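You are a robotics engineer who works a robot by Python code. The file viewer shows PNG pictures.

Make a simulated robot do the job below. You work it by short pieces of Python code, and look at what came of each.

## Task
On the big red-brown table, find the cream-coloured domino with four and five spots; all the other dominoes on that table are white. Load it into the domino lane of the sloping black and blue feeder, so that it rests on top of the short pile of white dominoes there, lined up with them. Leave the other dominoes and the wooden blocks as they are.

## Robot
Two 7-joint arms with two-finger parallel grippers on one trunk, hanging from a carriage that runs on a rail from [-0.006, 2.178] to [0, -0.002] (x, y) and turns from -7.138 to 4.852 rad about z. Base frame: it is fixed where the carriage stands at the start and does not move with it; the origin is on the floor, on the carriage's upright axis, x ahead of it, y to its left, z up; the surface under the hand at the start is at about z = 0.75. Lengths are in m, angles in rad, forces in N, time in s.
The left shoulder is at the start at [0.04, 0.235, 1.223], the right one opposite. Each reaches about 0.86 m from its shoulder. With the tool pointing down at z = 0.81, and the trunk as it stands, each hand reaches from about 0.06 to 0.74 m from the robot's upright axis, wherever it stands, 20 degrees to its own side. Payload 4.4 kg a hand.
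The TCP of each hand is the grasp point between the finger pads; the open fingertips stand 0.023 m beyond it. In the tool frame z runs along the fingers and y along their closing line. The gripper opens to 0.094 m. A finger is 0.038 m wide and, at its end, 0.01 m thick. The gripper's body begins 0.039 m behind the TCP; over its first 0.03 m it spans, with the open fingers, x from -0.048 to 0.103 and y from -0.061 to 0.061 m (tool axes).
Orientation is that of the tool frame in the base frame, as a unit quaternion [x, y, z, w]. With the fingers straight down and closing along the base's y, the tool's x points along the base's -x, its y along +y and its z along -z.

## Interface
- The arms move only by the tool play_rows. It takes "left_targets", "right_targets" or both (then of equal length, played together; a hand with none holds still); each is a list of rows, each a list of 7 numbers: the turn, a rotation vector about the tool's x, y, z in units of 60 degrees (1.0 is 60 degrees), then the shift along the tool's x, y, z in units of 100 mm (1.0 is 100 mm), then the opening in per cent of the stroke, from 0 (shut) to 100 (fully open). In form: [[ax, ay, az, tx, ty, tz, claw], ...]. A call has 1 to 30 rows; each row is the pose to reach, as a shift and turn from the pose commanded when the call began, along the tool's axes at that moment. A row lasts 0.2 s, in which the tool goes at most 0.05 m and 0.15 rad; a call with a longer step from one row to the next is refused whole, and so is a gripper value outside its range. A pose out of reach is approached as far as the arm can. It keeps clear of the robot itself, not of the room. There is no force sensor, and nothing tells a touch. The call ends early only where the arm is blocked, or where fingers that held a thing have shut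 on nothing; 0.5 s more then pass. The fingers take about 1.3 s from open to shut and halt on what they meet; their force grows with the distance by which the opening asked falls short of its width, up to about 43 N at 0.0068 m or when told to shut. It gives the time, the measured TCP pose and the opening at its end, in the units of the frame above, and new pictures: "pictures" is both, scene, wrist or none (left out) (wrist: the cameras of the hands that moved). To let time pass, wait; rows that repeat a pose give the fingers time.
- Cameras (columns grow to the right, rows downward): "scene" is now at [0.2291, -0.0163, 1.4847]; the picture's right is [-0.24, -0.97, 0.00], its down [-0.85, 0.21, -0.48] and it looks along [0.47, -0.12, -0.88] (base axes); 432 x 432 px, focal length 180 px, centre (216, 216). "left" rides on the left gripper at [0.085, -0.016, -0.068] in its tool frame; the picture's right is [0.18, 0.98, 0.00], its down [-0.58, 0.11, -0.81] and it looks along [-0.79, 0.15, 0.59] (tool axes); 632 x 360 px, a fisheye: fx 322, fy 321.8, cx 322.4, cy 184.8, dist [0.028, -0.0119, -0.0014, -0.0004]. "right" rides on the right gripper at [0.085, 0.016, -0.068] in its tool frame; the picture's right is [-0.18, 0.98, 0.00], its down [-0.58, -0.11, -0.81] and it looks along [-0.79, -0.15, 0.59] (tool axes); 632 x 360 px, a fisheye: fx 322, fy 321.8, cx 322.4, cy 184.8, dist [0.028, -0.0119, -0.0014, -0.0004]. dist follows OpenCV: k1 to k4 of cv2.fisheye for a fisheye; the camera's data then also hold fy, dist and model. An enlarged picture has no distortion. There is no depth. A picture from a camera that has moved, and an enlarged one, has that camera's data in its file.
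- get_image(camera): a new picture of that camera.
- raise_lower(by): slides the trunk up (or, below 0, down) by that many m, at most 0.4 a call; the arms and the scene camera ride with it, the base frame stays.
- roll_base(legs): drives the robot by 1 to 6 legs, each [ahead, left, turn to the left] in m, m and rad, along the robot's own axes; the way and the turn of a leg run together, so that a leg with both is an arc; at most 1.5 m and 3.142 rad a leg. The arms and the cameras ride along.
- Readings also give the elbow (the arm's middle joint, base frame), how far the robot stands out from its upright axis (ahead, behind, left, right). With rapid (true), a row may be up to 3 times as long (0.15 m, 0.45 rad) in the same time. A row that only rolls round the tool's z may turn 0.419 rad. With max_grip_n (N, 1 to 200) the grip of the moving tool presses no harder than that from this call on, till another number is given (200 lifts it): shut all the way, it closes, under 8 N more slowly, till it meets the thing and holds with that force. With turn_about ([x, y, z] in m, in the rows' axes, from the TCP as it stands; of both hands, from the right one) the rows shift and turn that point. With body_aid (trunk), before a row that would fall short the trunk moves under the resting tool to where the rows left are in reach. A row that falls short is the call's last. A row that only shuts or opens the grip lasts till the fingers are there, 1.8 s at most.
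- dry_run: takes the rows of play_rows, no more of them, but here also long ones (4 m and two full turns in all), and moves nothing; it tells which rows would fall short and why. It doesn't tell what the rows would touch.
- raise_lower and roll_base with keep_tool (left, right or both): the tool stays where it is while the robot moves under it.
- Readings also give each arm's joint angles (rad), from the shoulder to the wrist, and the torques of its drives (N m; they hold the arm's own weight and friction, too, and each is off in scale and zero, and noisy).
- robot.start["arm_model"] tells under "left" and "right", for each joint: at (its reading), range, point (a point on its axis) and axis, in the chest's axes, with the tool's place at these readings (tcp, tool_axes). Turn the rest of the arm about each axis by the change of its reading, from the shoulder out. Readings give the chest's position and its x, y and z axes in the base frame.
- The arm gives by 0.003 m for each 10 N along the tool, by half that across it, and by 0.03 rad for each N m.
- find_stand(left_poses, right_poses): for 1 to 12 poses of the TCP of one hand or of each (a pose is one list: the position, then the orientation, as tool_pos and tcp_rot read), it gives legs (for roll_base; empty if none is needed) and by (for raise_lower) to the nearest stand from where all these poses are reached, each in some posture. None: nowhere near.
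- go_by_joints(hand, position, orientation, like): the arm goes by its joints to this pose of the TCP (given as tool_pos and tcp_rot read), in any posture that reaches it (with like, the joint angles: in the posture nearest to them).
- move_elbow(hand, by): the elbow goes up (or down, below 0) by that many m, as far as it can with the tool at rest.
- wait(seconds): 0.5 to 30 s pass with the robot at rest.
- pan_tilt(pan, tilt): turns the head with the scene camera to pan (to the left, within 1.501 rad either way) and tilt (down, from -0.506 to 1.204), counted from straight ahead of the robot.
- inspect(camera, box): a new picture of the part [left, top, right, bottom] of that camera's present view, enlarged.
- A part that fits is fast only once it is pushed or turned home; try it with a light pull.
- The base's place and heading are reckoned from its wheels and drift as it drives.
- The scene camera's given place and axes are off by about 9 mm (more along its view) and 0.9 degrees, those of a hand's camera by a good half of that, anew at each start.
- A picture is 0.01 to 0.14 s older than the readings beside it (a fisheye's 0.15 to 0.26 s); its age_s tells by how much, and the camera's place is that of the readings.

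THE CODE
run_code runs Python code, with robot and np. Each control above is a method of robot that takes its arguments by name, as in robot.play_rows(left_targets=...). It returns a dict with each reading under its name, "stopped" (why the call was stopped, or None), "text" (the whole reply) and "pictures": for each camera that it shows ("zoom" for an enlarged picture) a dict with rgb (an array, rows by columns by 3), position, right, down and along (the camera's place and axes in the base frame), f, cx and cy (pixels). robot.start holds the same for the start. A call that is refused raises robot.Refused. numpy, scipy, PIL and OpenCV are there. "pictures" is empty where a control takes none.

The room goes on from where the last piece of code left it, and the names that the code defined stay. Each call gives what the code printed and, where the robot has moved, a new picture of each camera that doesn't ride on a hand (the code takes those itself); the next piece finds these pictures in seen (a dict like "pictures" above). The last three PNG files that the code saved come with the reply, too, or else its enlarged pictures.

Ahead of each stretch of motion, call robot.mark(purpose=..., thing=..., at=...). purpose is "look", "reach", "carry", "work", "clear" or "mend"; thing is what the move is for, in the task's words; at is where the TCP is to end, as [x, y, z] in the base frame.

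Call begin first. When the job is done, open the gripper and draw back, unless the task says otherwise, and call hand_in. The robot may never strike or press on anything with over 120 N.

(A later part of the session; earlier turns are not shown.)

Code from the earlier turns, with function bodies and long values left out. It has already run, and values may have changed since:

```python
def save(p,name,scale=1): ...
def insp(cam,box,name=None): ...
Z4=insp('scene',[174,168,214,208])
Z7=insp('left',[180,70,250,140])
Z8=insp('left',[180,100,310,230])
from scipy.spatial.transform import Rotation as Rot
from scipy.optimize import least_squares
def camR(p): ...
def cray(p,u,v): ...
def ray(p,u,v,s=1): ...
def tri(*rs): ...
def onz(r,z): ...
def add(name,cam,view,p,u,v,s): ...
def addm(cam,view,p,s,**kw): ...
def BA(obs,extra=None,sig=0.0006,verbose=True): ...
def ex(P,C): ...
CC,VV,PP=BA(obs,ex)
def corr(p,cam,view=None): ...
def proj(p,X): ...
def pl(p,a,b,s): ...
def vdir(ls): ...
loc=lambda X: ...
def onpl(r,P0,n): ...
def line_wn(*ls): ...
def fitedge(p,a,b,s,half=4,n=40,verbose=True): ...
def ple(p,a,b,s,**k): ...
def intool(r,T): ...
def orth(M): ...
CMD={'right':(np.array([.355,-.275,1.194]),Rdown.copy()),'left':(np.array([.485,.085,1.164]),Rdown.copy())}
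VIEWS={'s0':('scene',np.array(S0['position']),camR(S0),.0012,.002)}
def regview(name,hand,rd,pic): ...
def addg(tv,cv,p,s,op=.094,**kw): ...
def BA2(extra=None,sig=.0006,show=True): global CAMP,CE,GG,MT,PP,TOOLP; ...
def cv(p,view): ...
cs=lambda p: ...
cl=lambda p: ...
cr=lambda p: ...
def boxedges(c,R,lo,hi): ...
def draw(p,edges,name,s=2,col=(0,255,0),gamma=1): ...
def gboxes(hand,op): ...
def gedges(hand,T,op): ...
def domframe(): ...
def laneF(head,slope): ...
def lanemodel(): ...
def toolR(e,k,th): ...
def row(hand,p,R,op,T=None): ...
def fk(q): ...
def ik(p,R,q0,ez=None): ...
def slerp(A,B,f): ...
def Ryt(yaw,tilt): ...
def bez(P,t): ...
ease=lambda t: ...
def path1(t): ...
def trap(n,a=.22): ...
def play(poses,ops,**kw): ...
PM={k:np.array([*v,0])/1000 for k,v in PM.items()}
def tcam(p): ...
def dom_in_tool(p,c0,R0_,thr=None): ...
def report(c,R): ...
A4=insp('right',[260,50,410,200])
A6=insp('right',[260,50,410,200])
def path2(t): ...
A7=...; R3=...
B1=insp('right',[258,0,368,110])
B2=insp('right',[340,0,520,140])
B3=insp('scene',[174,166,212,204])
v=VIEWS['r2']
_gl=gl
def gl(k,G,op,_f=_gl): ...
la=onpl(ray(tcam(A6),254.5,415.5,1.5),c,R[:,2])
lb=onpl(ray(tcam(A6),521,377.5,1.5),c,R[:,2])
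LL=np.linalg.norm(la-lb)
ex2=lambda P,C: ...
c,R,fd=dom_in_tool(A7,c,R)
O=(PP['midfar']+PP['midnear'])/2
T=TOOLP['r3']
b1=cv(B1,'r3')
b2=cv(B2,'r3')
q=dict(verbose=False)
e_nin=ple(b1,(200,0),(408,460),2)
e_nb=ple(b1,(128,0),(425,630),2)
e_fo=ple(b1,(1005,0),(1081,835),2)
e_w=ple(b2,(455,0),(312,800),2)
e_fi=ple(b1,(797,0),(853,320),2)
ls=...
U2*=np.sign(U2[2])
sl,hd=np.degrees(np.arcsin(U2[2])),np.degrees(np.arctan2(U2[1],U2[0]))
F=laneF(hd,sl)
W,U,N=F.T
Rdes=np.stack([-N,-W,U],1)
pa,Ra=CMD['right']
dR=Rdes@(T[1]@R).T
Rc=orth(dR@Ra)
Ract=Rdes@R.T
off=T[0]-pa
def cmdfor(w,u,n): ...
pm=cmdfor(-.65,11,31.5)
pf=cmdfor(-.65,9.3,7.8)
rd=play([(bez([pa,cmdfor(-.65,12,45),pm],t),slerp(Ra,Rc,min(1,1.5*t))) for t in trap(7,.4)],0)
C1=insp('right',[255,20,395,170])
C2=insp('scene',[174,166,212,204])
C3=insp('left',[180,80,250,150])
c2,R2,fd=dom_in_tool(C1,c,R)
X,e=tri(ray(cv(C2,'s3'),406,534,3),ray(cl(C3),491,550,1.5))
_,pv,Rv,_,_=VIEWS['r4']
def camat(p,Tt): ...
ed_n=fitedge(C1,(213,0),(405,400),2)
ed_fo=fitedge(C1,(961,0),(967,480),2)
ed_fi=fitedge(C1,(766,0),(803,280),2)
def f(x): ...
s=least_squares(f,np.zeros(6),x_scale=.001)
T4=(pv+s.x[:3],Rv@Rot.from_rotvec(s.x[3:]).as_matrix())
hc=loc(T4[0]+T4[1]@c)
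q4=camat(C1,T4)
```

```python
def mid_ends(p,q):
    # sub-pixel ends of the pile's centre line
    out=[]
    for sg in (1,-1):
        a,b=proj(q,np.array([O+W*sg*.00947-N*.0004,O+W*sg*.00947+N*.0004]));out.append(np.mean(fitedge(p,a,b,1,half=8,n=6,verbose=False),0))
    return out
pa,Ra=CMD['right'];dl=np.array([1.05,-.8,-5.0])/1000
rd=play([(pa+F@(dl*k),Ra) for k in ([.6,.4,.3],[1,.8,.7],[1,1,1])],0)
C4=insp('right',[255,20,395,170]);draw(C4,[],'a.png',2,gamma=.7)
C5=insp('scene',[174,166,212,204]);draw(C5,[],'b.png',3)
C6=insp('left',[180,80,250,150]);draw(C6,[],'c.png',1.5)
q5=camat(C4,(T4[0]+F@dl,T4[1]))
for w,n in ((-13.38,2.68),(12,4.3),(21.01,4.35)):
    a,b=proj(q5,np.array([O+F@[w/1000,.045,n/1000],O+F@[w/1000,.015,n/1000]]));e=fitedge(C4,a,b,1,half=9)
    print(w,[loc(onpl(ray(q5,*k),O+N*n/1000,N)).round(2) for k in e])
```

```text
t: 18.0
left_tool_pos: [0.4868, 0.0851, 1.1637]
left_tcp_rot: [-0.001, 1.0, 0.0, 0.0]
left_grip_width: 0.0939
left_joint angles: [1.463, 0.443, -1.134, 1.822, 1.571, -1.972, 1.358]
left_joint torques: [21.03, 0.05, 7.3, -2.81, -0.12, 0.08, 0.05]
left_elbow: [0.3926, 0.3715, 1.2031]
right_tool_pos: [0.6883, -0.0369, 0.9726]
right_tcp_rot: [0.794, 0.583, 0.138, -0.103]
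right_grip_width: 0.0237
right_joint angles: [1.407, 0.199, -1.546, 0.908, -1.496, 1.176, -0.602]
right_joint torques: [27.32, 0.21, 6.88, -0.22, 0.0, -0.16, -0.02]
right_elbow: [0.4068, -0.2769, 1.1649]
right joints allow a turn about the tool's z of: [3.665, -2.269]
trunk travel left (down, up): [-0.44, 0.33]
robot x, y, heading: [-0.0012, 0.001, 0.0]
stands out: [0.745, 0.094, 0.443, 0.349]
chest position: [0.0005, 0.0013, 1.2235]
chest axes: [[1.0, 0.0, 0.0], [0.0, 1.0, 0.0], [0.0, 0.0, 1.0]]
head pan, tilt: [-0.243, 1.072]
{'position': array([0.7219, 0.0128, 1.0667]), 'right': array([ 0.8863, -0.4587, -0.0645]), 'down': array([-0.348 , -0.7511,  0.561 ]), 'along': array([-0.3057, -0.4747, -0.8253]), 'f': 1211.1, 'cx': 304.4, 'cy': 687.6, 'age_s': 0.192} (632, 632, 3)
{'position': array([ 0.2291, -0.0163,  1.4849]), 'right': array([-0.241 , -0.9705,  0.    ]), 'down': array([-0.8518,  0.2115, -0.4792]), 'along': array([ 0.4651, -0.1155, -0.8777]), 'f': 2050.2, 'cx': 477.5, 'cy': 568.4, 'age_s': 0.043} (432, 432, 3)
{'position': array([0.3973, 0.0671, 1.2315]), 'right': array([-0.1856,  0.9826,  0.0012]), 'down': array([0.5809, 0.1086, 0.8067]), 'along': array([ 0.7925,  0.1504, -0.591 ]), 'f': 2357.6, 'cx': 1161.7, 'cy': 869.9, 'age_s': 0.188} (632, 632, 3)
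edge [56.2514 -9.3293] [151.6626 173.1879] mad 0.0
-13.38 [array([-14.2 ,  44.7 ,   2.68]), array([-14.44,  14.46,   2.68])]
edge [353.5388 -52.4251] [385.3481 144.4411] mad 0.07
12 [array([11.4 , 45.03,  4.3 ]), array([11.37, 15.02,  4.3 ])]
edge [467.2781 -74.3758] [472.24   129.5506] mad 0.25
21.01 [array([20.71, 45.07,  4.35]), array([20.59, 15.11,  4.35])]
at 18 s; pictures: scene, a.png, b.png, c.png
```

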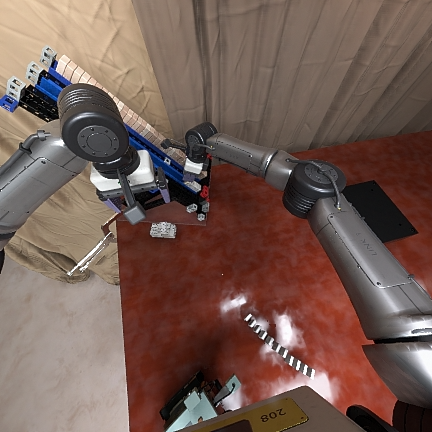

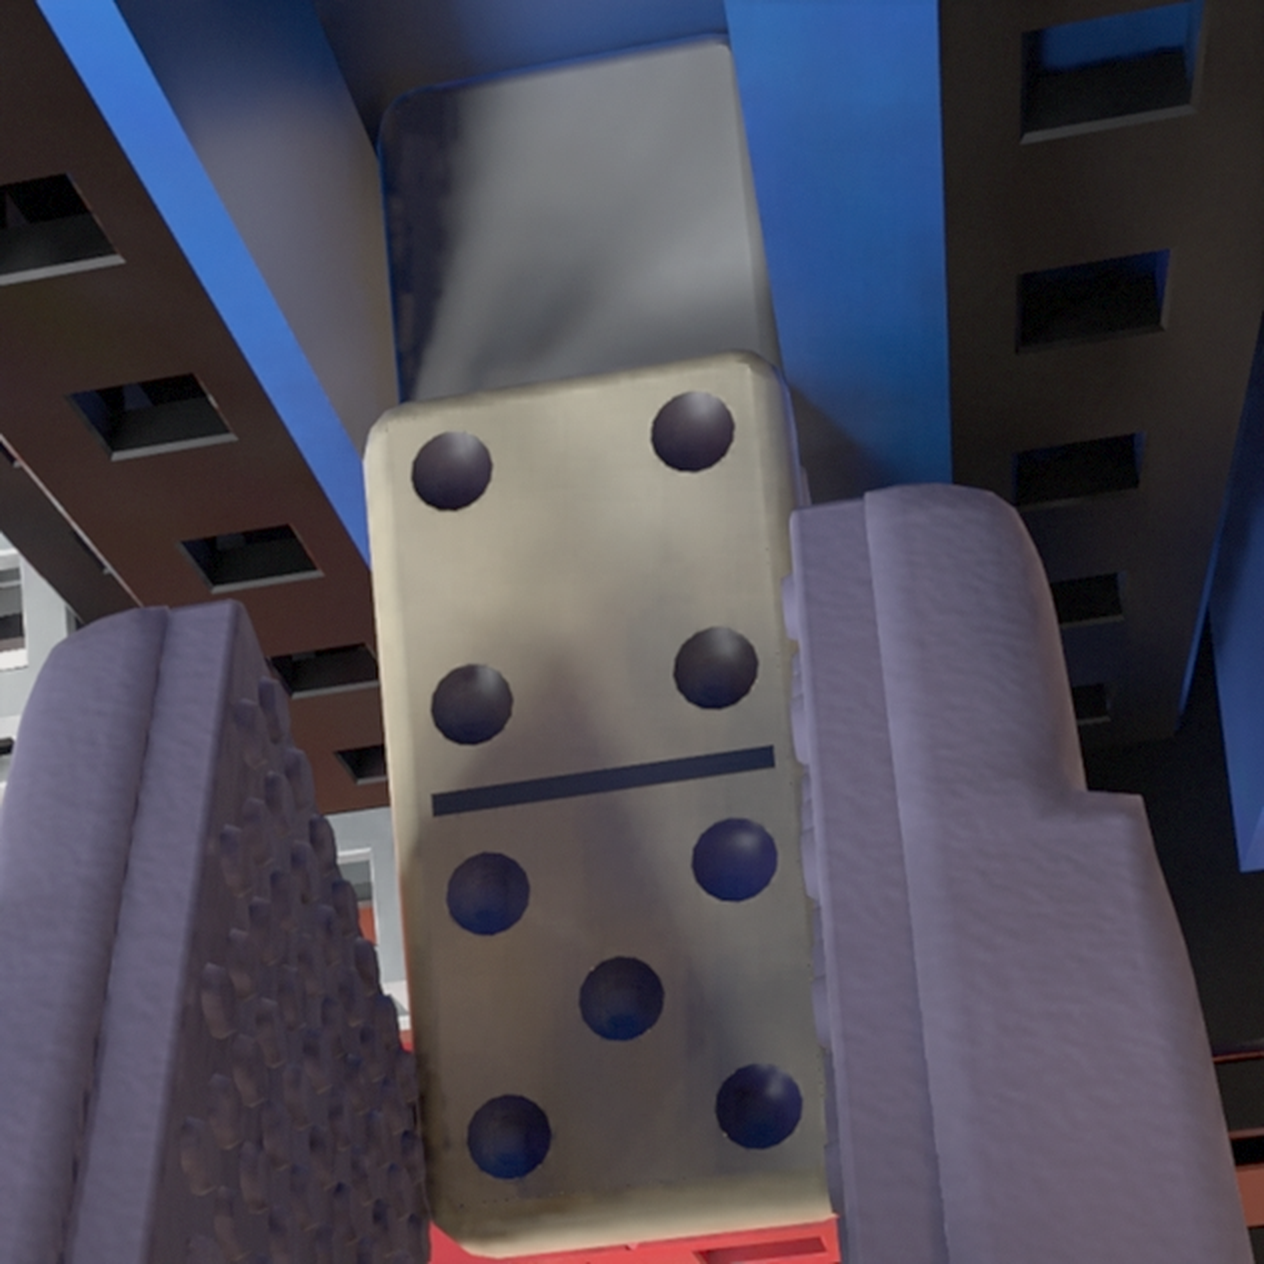

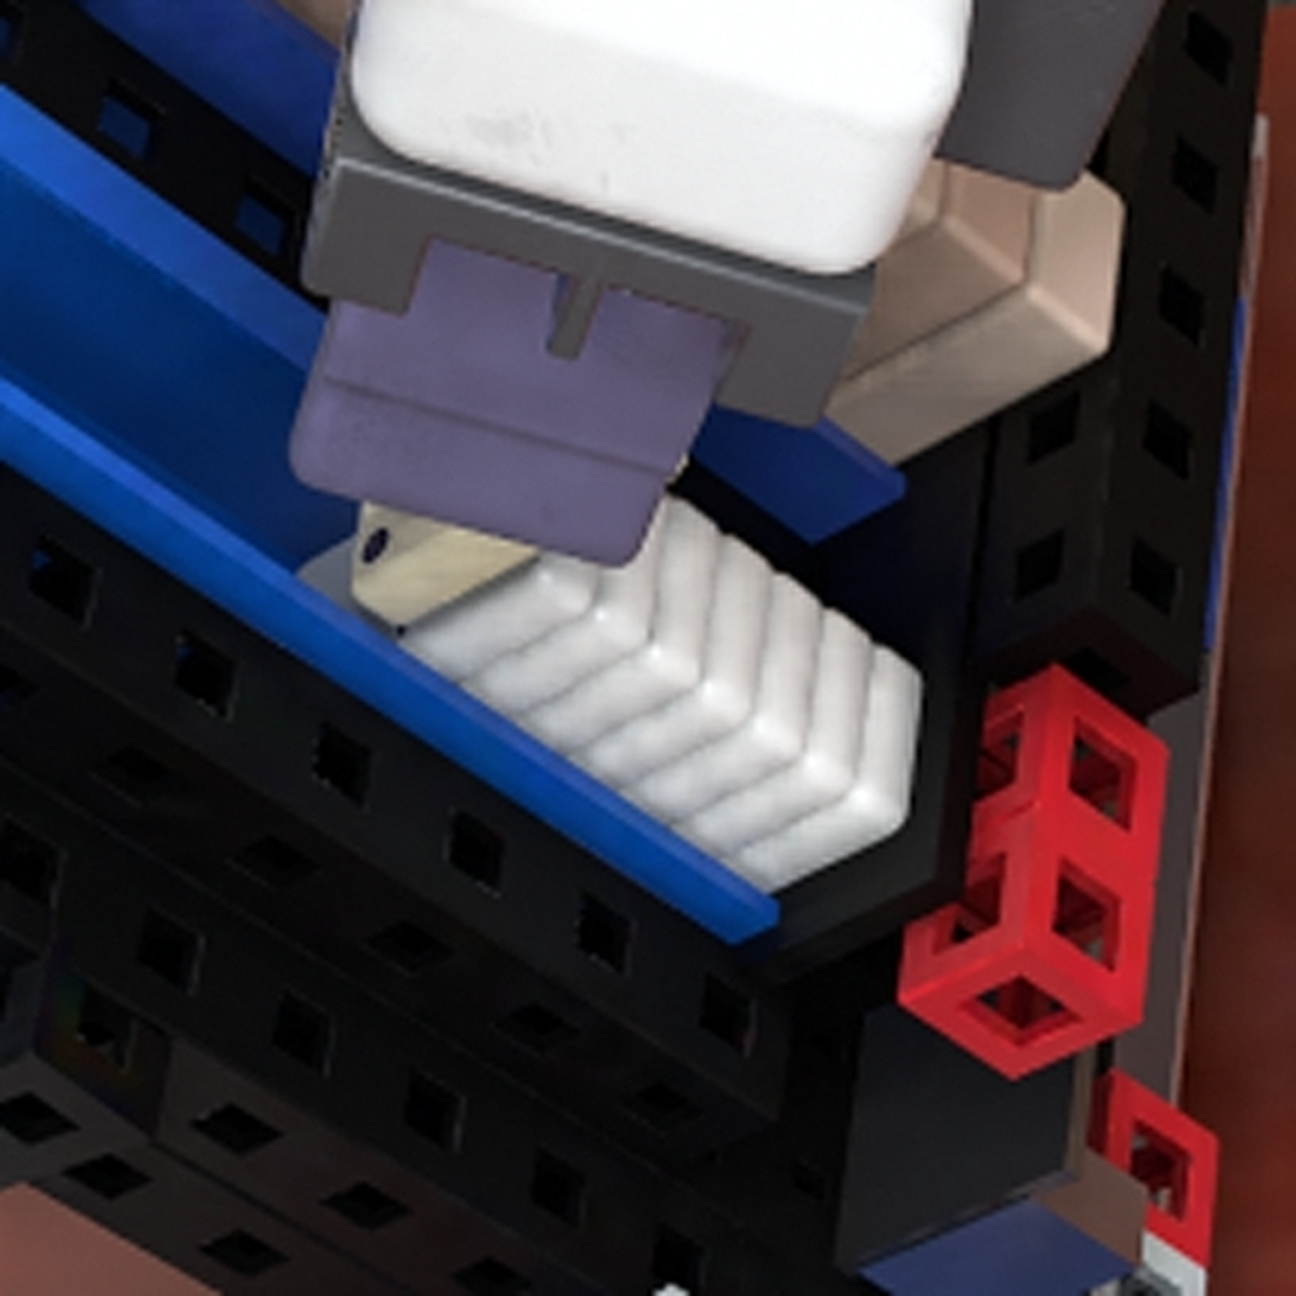

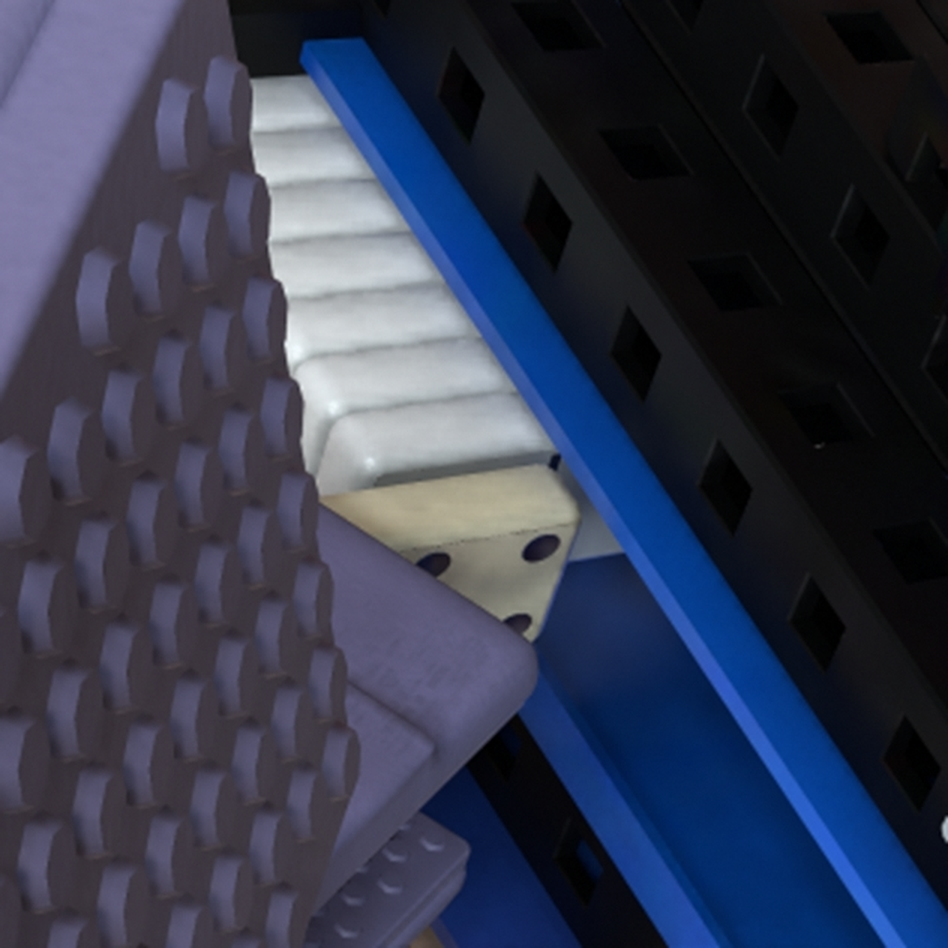

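```python
pip4=T4[0]+T4[1]@(c+R@PM['d4b'])
bs=proj(cv(C2,'s3'),pip4)[0]-np.array([406,534])/3;bl=proj(cl(C3),pip4)[0]-np.array([491,550])/1.5
def solveT(p,T0,sp=None,lp=None,pipk='d4b',eds=None):
    def f(x):
        Tt=(T0[0]+x[:3],T0[1]@Rot.from_rotvec(x[3:]).as_matrix());q=camat(p,Tt);pip=Tt[0]+Tt[1]@(c+R@PM[pipk]);r=[x[:3]/.002,x[3:]/.002]
        if sp is not None:r.append((proj(cv(C2,'s3'),pip)[0]-bs-np.array(sp)/3)/.4)
        if lp is not None:r.append((proj(cl(C3),pip)[0]-bl-np.array(lp)/1.5)/1)
        for (w,n),e in eds: r.append([(loc(onpl(ray(q,*k,2),O+N*n/1000,N))[0]-w)/.05 for k in e])
        return np.concatenate(r)
    s=least_squares(f,np.zeros(6),x_scale=.001);print(s.fun.round(1));Tt=(T0[0]+s.x[:3],T0[1]@Rot.from_rotvec(s.x[3:]).as_matrix())
    print('held centre',loc(Tt[0]+Tt[1]@c),'tip',loc(Tt[0]+Tt[1]@(c+R@[.0244,0,-.004])),'tool-cmd',(Tt[0]-CMD['right'][0])@F*1000);return Tt
eds=[((-13.38,2.68),fitedge(C4,(112,0),(360,465),2)),((12,4.3),fitedge(C4,(723,0),(778,340),2)),((21.01,4.35),fitedge(C4,(938,0),(951,480),2))]
T5=solveT(C4,(T4[0]+F@dl,T4[1]),(375,546),(541.5,547.5),eds=eds)
for nm,x in dict(fingerlow=(.019,.015,.023),padcorner=(-.019,.012,.023),plate=(.026,.047,-.039),body=(.027,.051,-.056),cam=(.1,.03,-.058)).items():print(nm,loc(T5[0]+T5[1]@x))
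```

```text
edge [112.6558  -0.3497] [363.0165 463.3912] mad 0.03
edge [723.8784  -0.1421] [779.1415 339.8154] mad 0.04
edge [938.   0.] [951. 480.] mad 0.2
[ 0.5  0.6 -0.4 -0.3 -0.2 -0.5 -2.2  1.2 -2.  -0.5 -0.3 -0.1 -0.1  0.3  0.9 -0.2]
held centre [-0.1612 10.5551 26.5115] tip [-0.1637  6.4922  2.1219] tool-cmd [ 0.2183  0.6382 -0.1311]
fingerlow [14.6565 35.4109 24.3061]
padcorner [11.8098  2.4392 43.2207]
plate [46.8407 72.3782 74.4519]
body [50.8949 81.7082 88.6826]
cam [ 29.6077 145.9954  54.2149]
at 18 s; pictures: none, as the robot has not moved
```

```python
pa,Ra=CMD['right']
steps=[(-.4,0,-.8),(-.45,0,-2.5),(-.45,-.1,-5),(-.45,-.2,-8.5),(-.4,-.4,-12),(-.4,-.7,-15),(-.35,-1.0,-17.2),(-.35,-1.3,-18.3)]
robot.mark(purpose='carry',thing='cream-coloured domino, into the domino lane on top of the pile',at=(pa+F@np.array(steps[-1])/1000).tolist())
rd=play([(pa+F@np.array(k)/1000,Ra) for k in steps],0)
C7=insp('right',[255,20,395,170]);draw(C7,[],'a.png',2,gamma=.7)
C8=insp('scene',[174,166,212,204]);draw(C8,[],'b.png',3)
C9=insp('left',[180,80,250,150]);draw(C9,[],'c.png',1.5)
```

```text
t: 20.6
left_tool_pos: [0.4868, 0.085, 1.1637]
left_tcp_rot: [-0.001, 1.0, 0.0, 0.0]
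left_grip_width: 0.0939
left_joint angles: [1.463, 0.443, -1.134, 1.822, 1.571, -1.972, 1.358]
left_joint torques: [20.97, 0.32, 6.91, -3.1, -0.11, 0.07, -0.01]
left_elbow: [0.3926, 0.3715, 1.2031]
right_tool_pos: [0.6937, -0.0235, 0.9597]
right_tcp_rot: [0.795, 0.582, 0.138, -0.103]
right_grip_width: 0.0237
right_joint angles: [1.389, 0.154, -1.548, 0.841, -1.497, 1.161, -0.623]
right_joint torques: [27.38, -0.37, 6.51, -0.13, 0.04, -0.21, 0.01]
right_elbow: [0.4107, -0.2591, 1.1567]
right joints allow a turn about the tool's z of: [3.665, -2.269]
trunk travel left (down, up): [-0.44, 0.33]
robot x, y, heading: [-0.0012, 0.001, 0.0]
stands out: [0.749, 0.094, 0.443, 0.332]
chest position: [0.0005, 0.0013, 1.2235]
chest axes: [[1.0, 0.0, 0.0], [0.0, 1.0, 0.0], [0.0, 0.0, 1.0]]
head pan, tilt: [-0.243, 1.072]
{'position': array([0.7264, 0.024 , 1.0543]), 'right': array([ 0.8852, -0.4607, -0.0653]), 'down': array([-0.3486, -0.7498,  0.5624]), 'along': array([-0.308 , -0.475 , -0.8243]), 'f': 1211.1, 'cx': 304.4, 'cy': 687.6, 'age_s': 0.186} (632, 632, 3)
{'position': array([ 0.2291, -0.0163,  1.4849]), 'right': array([-0.241 , -0.9705,  0.    ]), 'down': array([-0.8518,  0.2115, -0.4792]), 'along': array([ 0.4651, -0.1155, -0.8777]), 'f': 2050.2, 'cx': 477.5, 'cy': 568.4, 'age_s': 0.038} (432, 432, 3)
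{'position': array([0.3973, 0.0671, 1.2315]), 'right': array([-0.1856,  0.9826,  0.0012]), 'down': array([0.5809, 0.1086, 0.8067]), 'along': array([ 0.7925,  0.1504, -0.591 ]), 'f': 2357.6, 'cx': 1161.7, 'cy': 869.9, 'age_s': 0.183} (632, 632, 3)
at 21 s; pictures: scene, a.png, b.png, c.png
```

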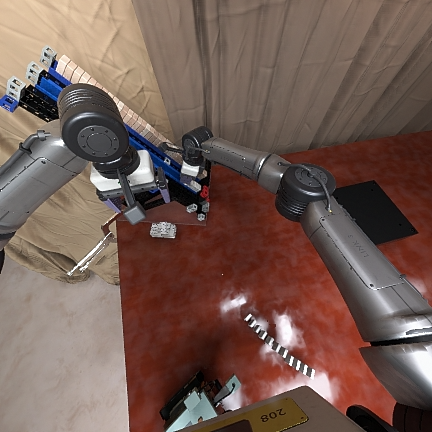

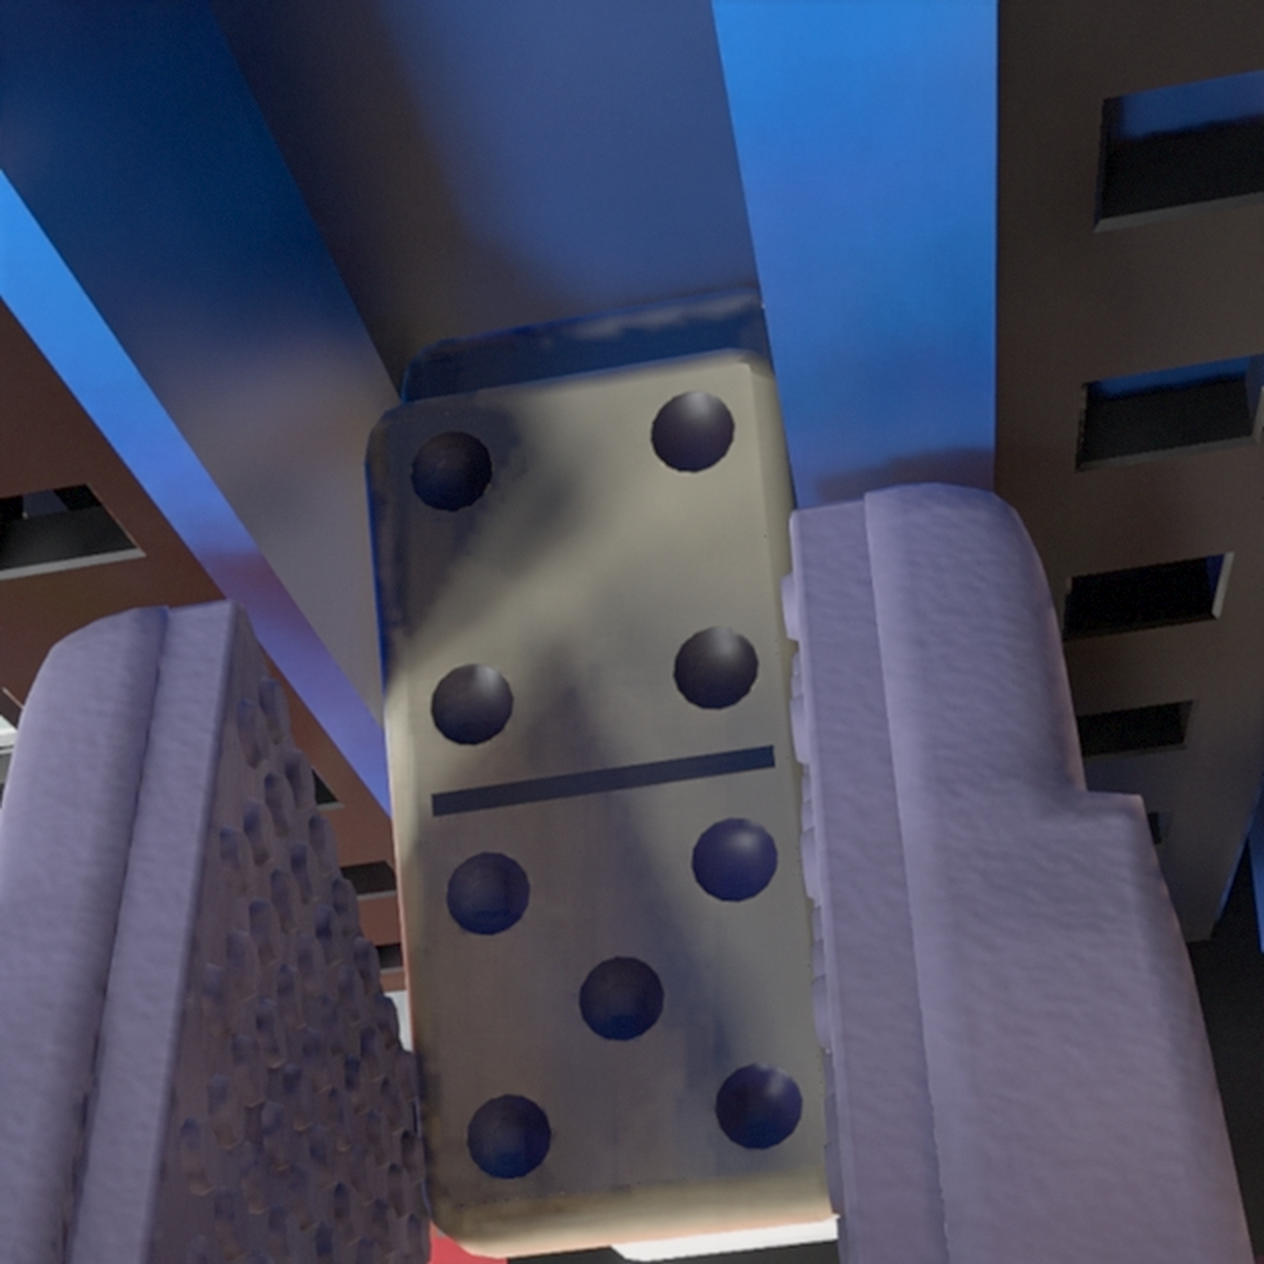

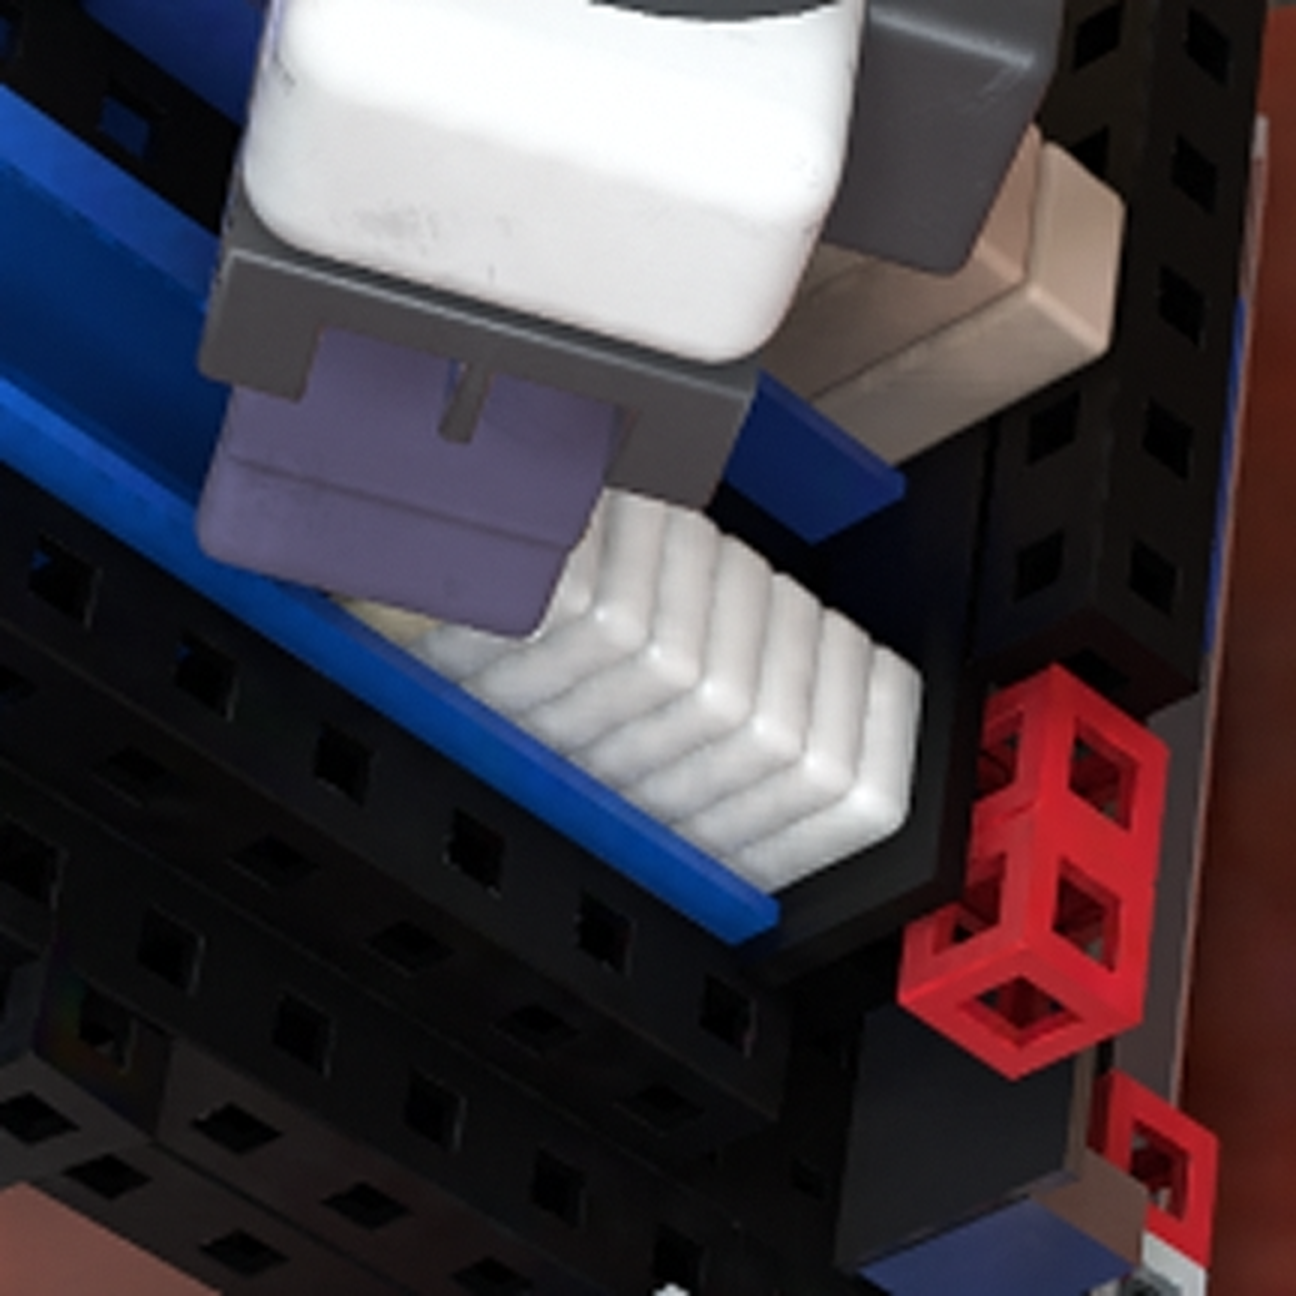

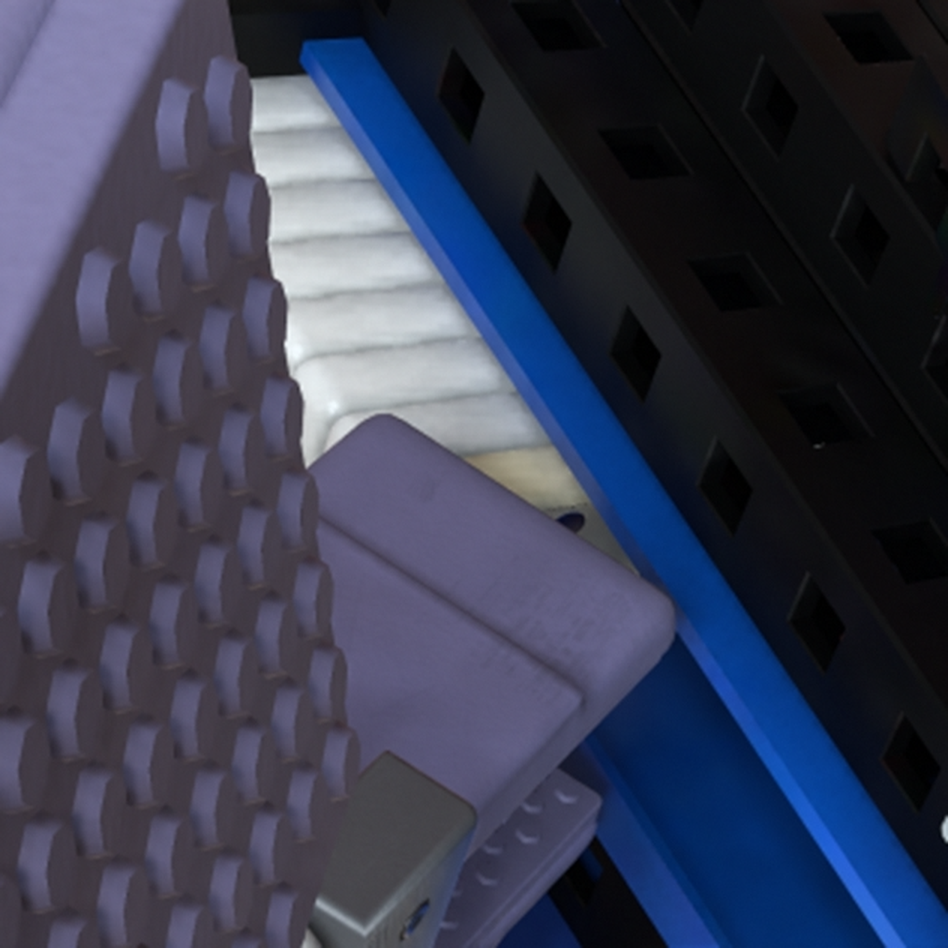

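```python
pa,Ra=CMD['right']
robot.mark(purpose='clear',thing='cream-coloured domino on the pile',at=pa.tolist())
rd=play([(pa,Ra)],36)
D1=insp('right',[255,10,395,170]);draw(D1,[],'a.png',2,gamma=.7)
D2=insp('scene',[174,166,212,204]);draw(D2,[],'b.png',2)
D3=insp('left',[180,80,250,150]);draw(D3,[],'c.png',1.5)
```

```text
t: 21.1
left_tool_pos: [0.4868, 0.085, 1.1637]
left_tcp_rot: [-0.001, 1.0, 0.0, 0.0]
left_grip_width: 0.0939
left_joint angles: [1.463, 0.443, -1.134, 1.822, 1.571, -1.972, 1.358]
left_joint torques: [20.76, -0.33, 7.47, -2.84, -0.08, 0.03, 0.07]
left_elbow: [0.3926, 0.3715, 1.2031]
right_tool_pos: [0.6937, -0.0234, 0.9597]
right_tcp_rot: [0.795, 0.582, 0.138, -0.103]
right_grip_width: 0.0338
right_joint angles: [1.389, 0.154, -1.548, 0.843, -1.499, 1.161, -0.623]
right_joint torques: [27.38, -0.1, 6.44, -0.35, 0.05, -0.15, 0.0]
right_elbow: [0.4107, -0.2591, 1.1567]
right joints allow a turn about the tool's z of: [3.665, -2.269]
trunk travel left (down, up): [-0.44, 0.33]
robot x, y, heading: [-0.0012, 0.001, 0.0]
stands out: [0.749, 0.094, 0.443, 0.332]
chest position: [0.0005, 0.0013, 1.2235]
chest axes: [[1.0, 0.0, 0.0], [0.0, 1.0, 0.0], [0.0, 0.0, 1.0]]
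head pan, tilt: [-0.243, 1.072]
{'position': array([0.7264, 0.024 , 1.0542]), 'right': array([ 0.8852, -0.4606, -0.0653]), 'down': array([-0.3486, -0.7499,  0.5623]), 'along': array([-0.308 , -0.475 , -0.8243]), 'f': 1121.8, 'cx': 305.3, 'cy': 683.4, 'age_s': 0.168} (632, 632, 3)
{'position': array([ 0.2291, -0.0163,  1.4849]), 'right': array([-0.241 , -0.9705,  0.    ]), 'down': array([-0.8518,  0.2115, -0.4792]), 'along': array([ 0.4651, -0.1155, -0.8777]), 'f': 2050.2, 'cx': 477.5, 'cy': 568.4, 'age_s': 0.02} (432, 432, 3)
{'position': array([0.3973, 0.0671, 1.2315]), 'right': array([-0.1856,  0.9826,  0.0012]), 'down': array([0.5809, 0.1086, 0.8067]), 'along': array([ 0.7925,  0.1505, -0.591 ]), 'f': 2357.6, 'cx': 1161.7, 'cy': 869.9, 'age_s': 0.198} (632, 632, 3)
at 21 s; pictures: scene, a.png, b.png, c.png
```

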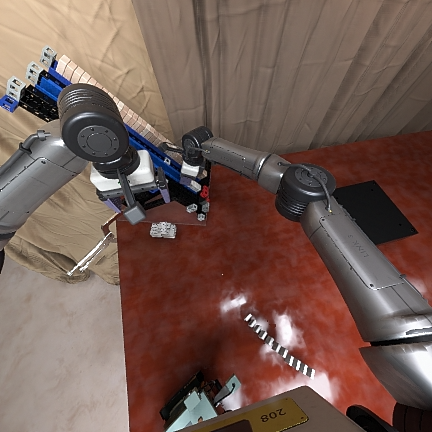

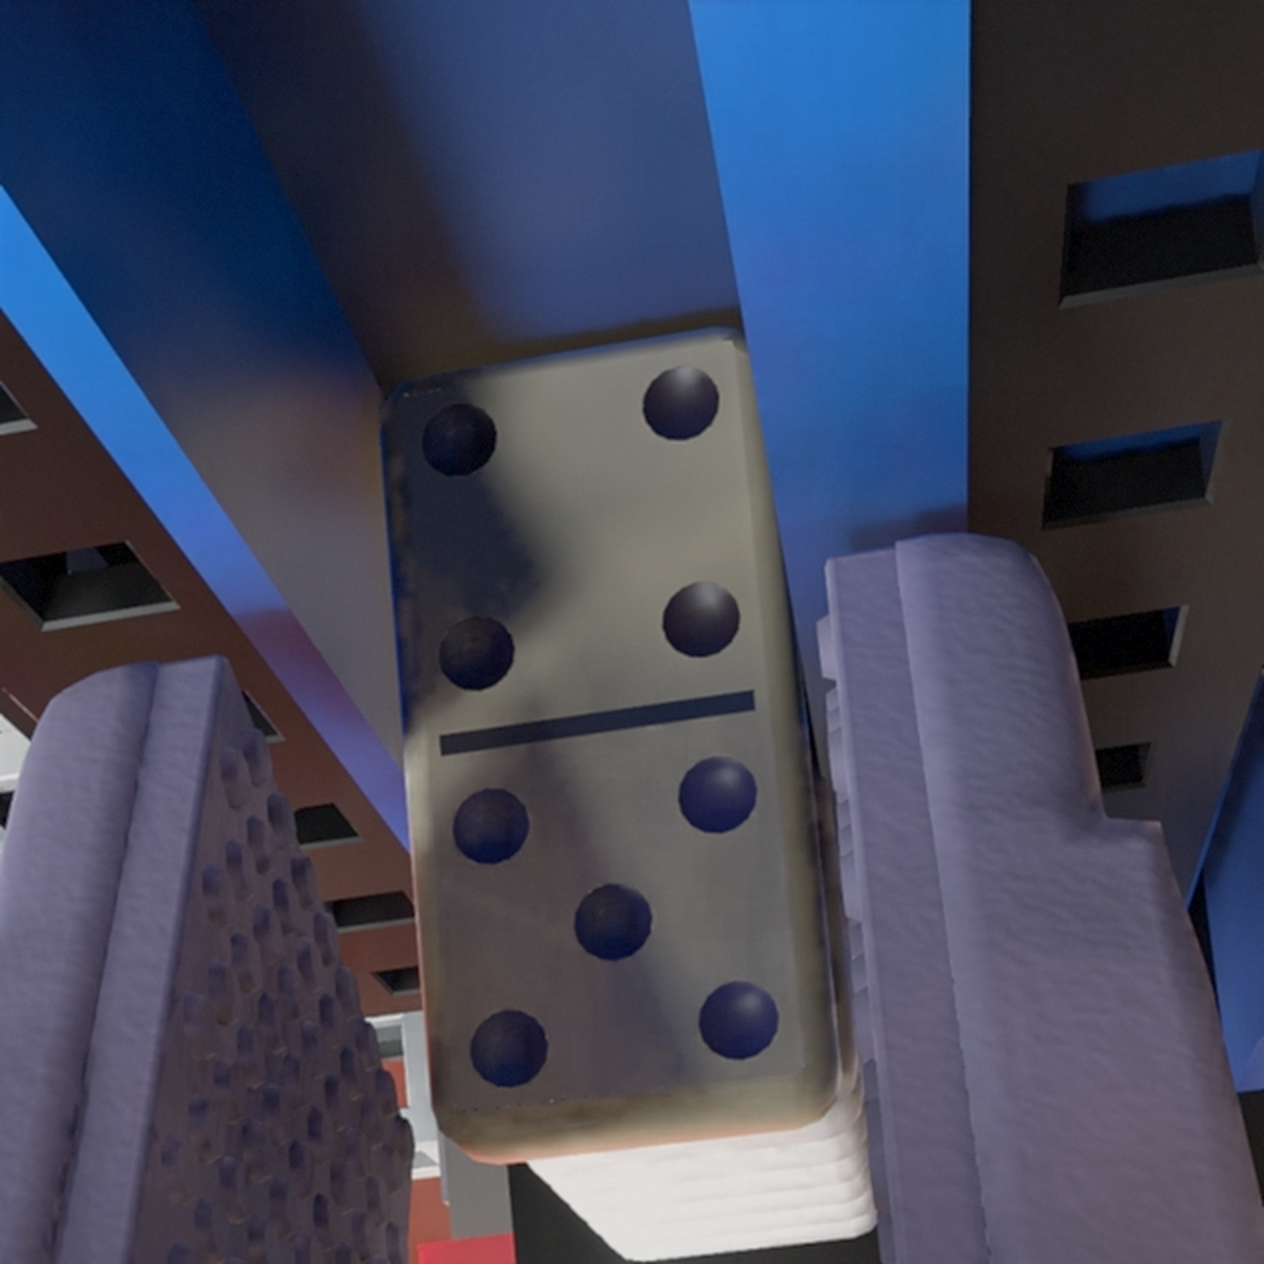

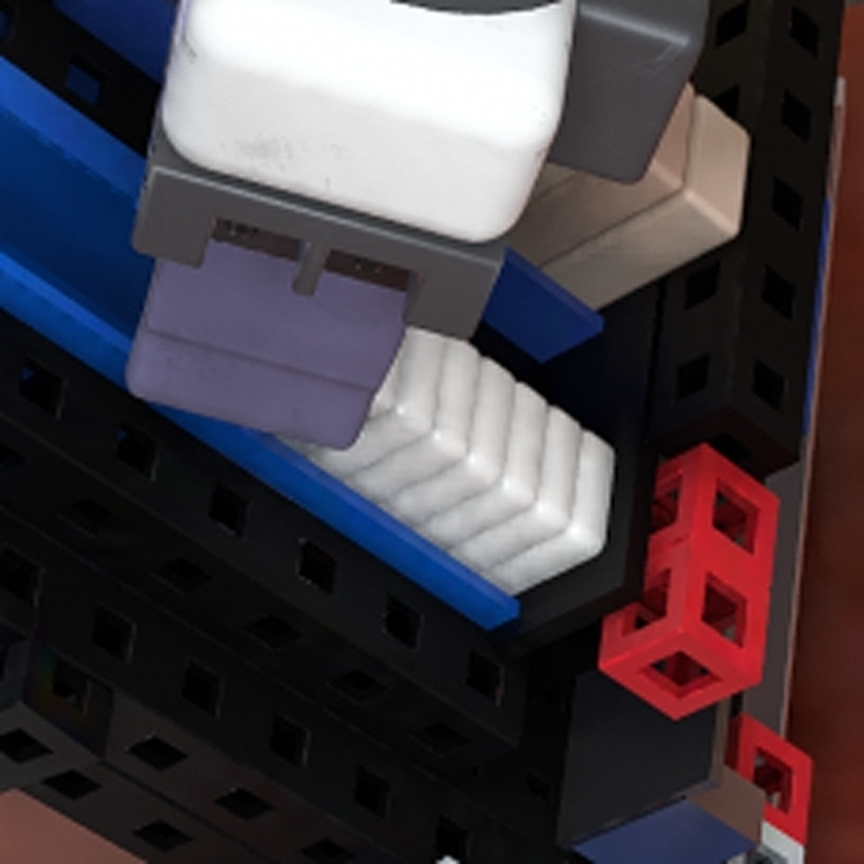

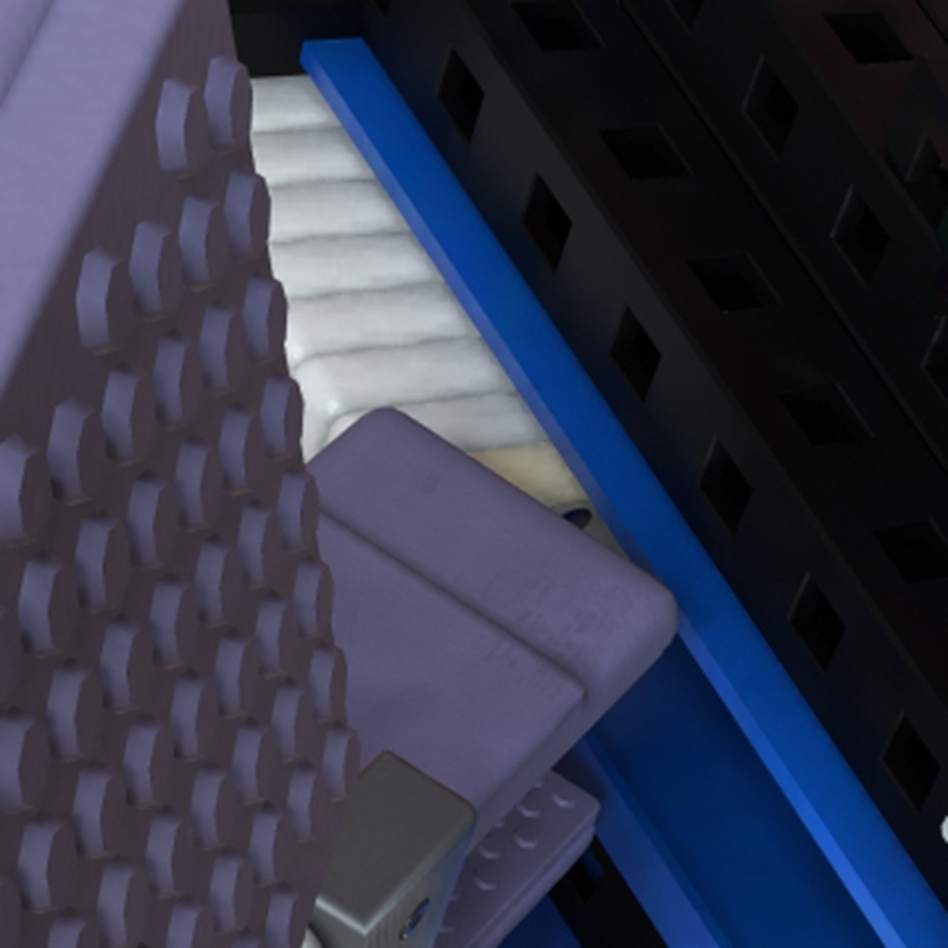

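```python
eds=[((-13.38,2.68),fitedge(C7,(0,172),(380,722),2)),((12,4.3),fitedge(C7,(711,0),(762,290),2)),((21.01,4.35),fitedge(C7,(997,0),(994,440),2))]
T6=solveT(C7,(T5[0]+F@np.array(steps[-1])/1000,T5[1]),eds=eds)
pts=dict(d4b=(459.5,439),d4a=(681,402.5),d4d=(477,653),d4c=(701,619.5),d5e=(491,826),d5d=(718,794.5),d5c=(613,921),d5b=(509,1048),d5a=(738.5,1020))
q=tcam(D1);s=least_squares(lambda x:np.concatenate([proj(q,c+x[:3]+R@Rot.from_rotvec(x[3:]).as_matrix()@PM[k])[0]-np.array(v)/2 for k,v in pts.items()]),np.zeros(6),x_scale=.001)
print('final centre (w,u,n)',loc(T6[0]+T6[1]@(c+s.x[:3])),'rot deg',np.degrees(Rot.from_matrix(Rdes.T@T6[1]@R@Rot.from_rotvec(s.x[3:]).as_matrix()).as_rotvec()))
pa,Ra=CMD['right'];pe=pa+N*.13+U*.02-W*.02
tt=trap(10,.35);PR=[(bez([pa,pa+N*.07+U*.015,pe],t),Ra) for t in tt];ops=36+64*np.clip((tt-.35)/.65,0,1)
print([(loc(p+Ra@[.019,0,.023]).round(),round(o)) for (p,_),o in zip(PR,ops)])
print(robot.dry_run(right_targets=[row('right',*p,o) for p,o in zip(PR,ops)])['text'])
```

```text
edge [  1.6858 170.8353] [377.9752 723.3989] mad 0.04
edge [711.2003  -0.0352] [760.9152 290.1908] mad 0.04
edge [997.0329   0.0002] [994.9866 440.0067] mad 0.04
[-0.2 -0.1  0.1  0.2  0.2  0.3  0.1 -0.1 -0.2  0.1 -0.3  0.4]
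held centre [-0.7541  9.2634  8.6601] tip [ -0.7607   5.2079 -15.7307] tool-cmd [-0.0093  0.6382  0.3235]
final centre (w,u,n) [-0.7816  8.7602  2.591 ] rot deg [-0.0588 -0.0299 -0.3218]
[(array([-1., 34.,  9.]), 36), (array([-1., 36., 18.]), 36), (array([-2., 39., 33.]), 36), (array([-3., 43., 54.]), 36), (array([-6., 46., 74.]), 51), (array([-9., 49., 93.]), 66), (array([-14.,  51., 112.]), 81), (array([-18.,  53., 126.]), 91), (array([-20.,  53., 134.]), 98), (array([-21.,  54., 136.]), 100)]
every row is in reach
at 21 s; pictures: scene
```

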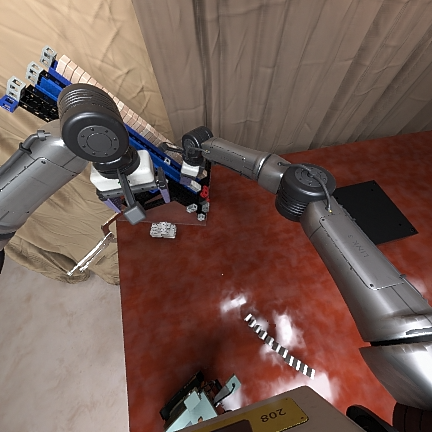

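```python
D4=insp('right',[255,10,395,170]);draw(D4,[],'a.png',2,gamma=.7)
D5=insp('left',[180,80,250,150]);draw(D5,[],'c.png',1.5)
```

```text
{'position': array([0.7264, 0.024 , 1.0542]), 'right': array([ 0.8852, -0.4606, -0.0653]), 'down': array([-0.3486, -0.7499,  0.5623]), 'along': array([-0.308 , -0.475 , -0.8243]), 'f': 1121.8, 'cx': 305.3, 'cy': 683.4, 'age_s': 0.168} (632, 632, 3)
{'position': array([0.3973, 0.0671, 1.2315]), 'right': array([-0.1856,  0.9826,  0.0012]), 'down': array([0.5809, 0.1086, 0.8067]), 'along': array([ 0.7925,  0.1505, -0.591 ]), 'f': 2357.6, 'cx': 1161.7, 'cy': 869.9, 'age_s': 0.198} (632, 632, 3)
at 21 s; pictures: a.png, c.png
```

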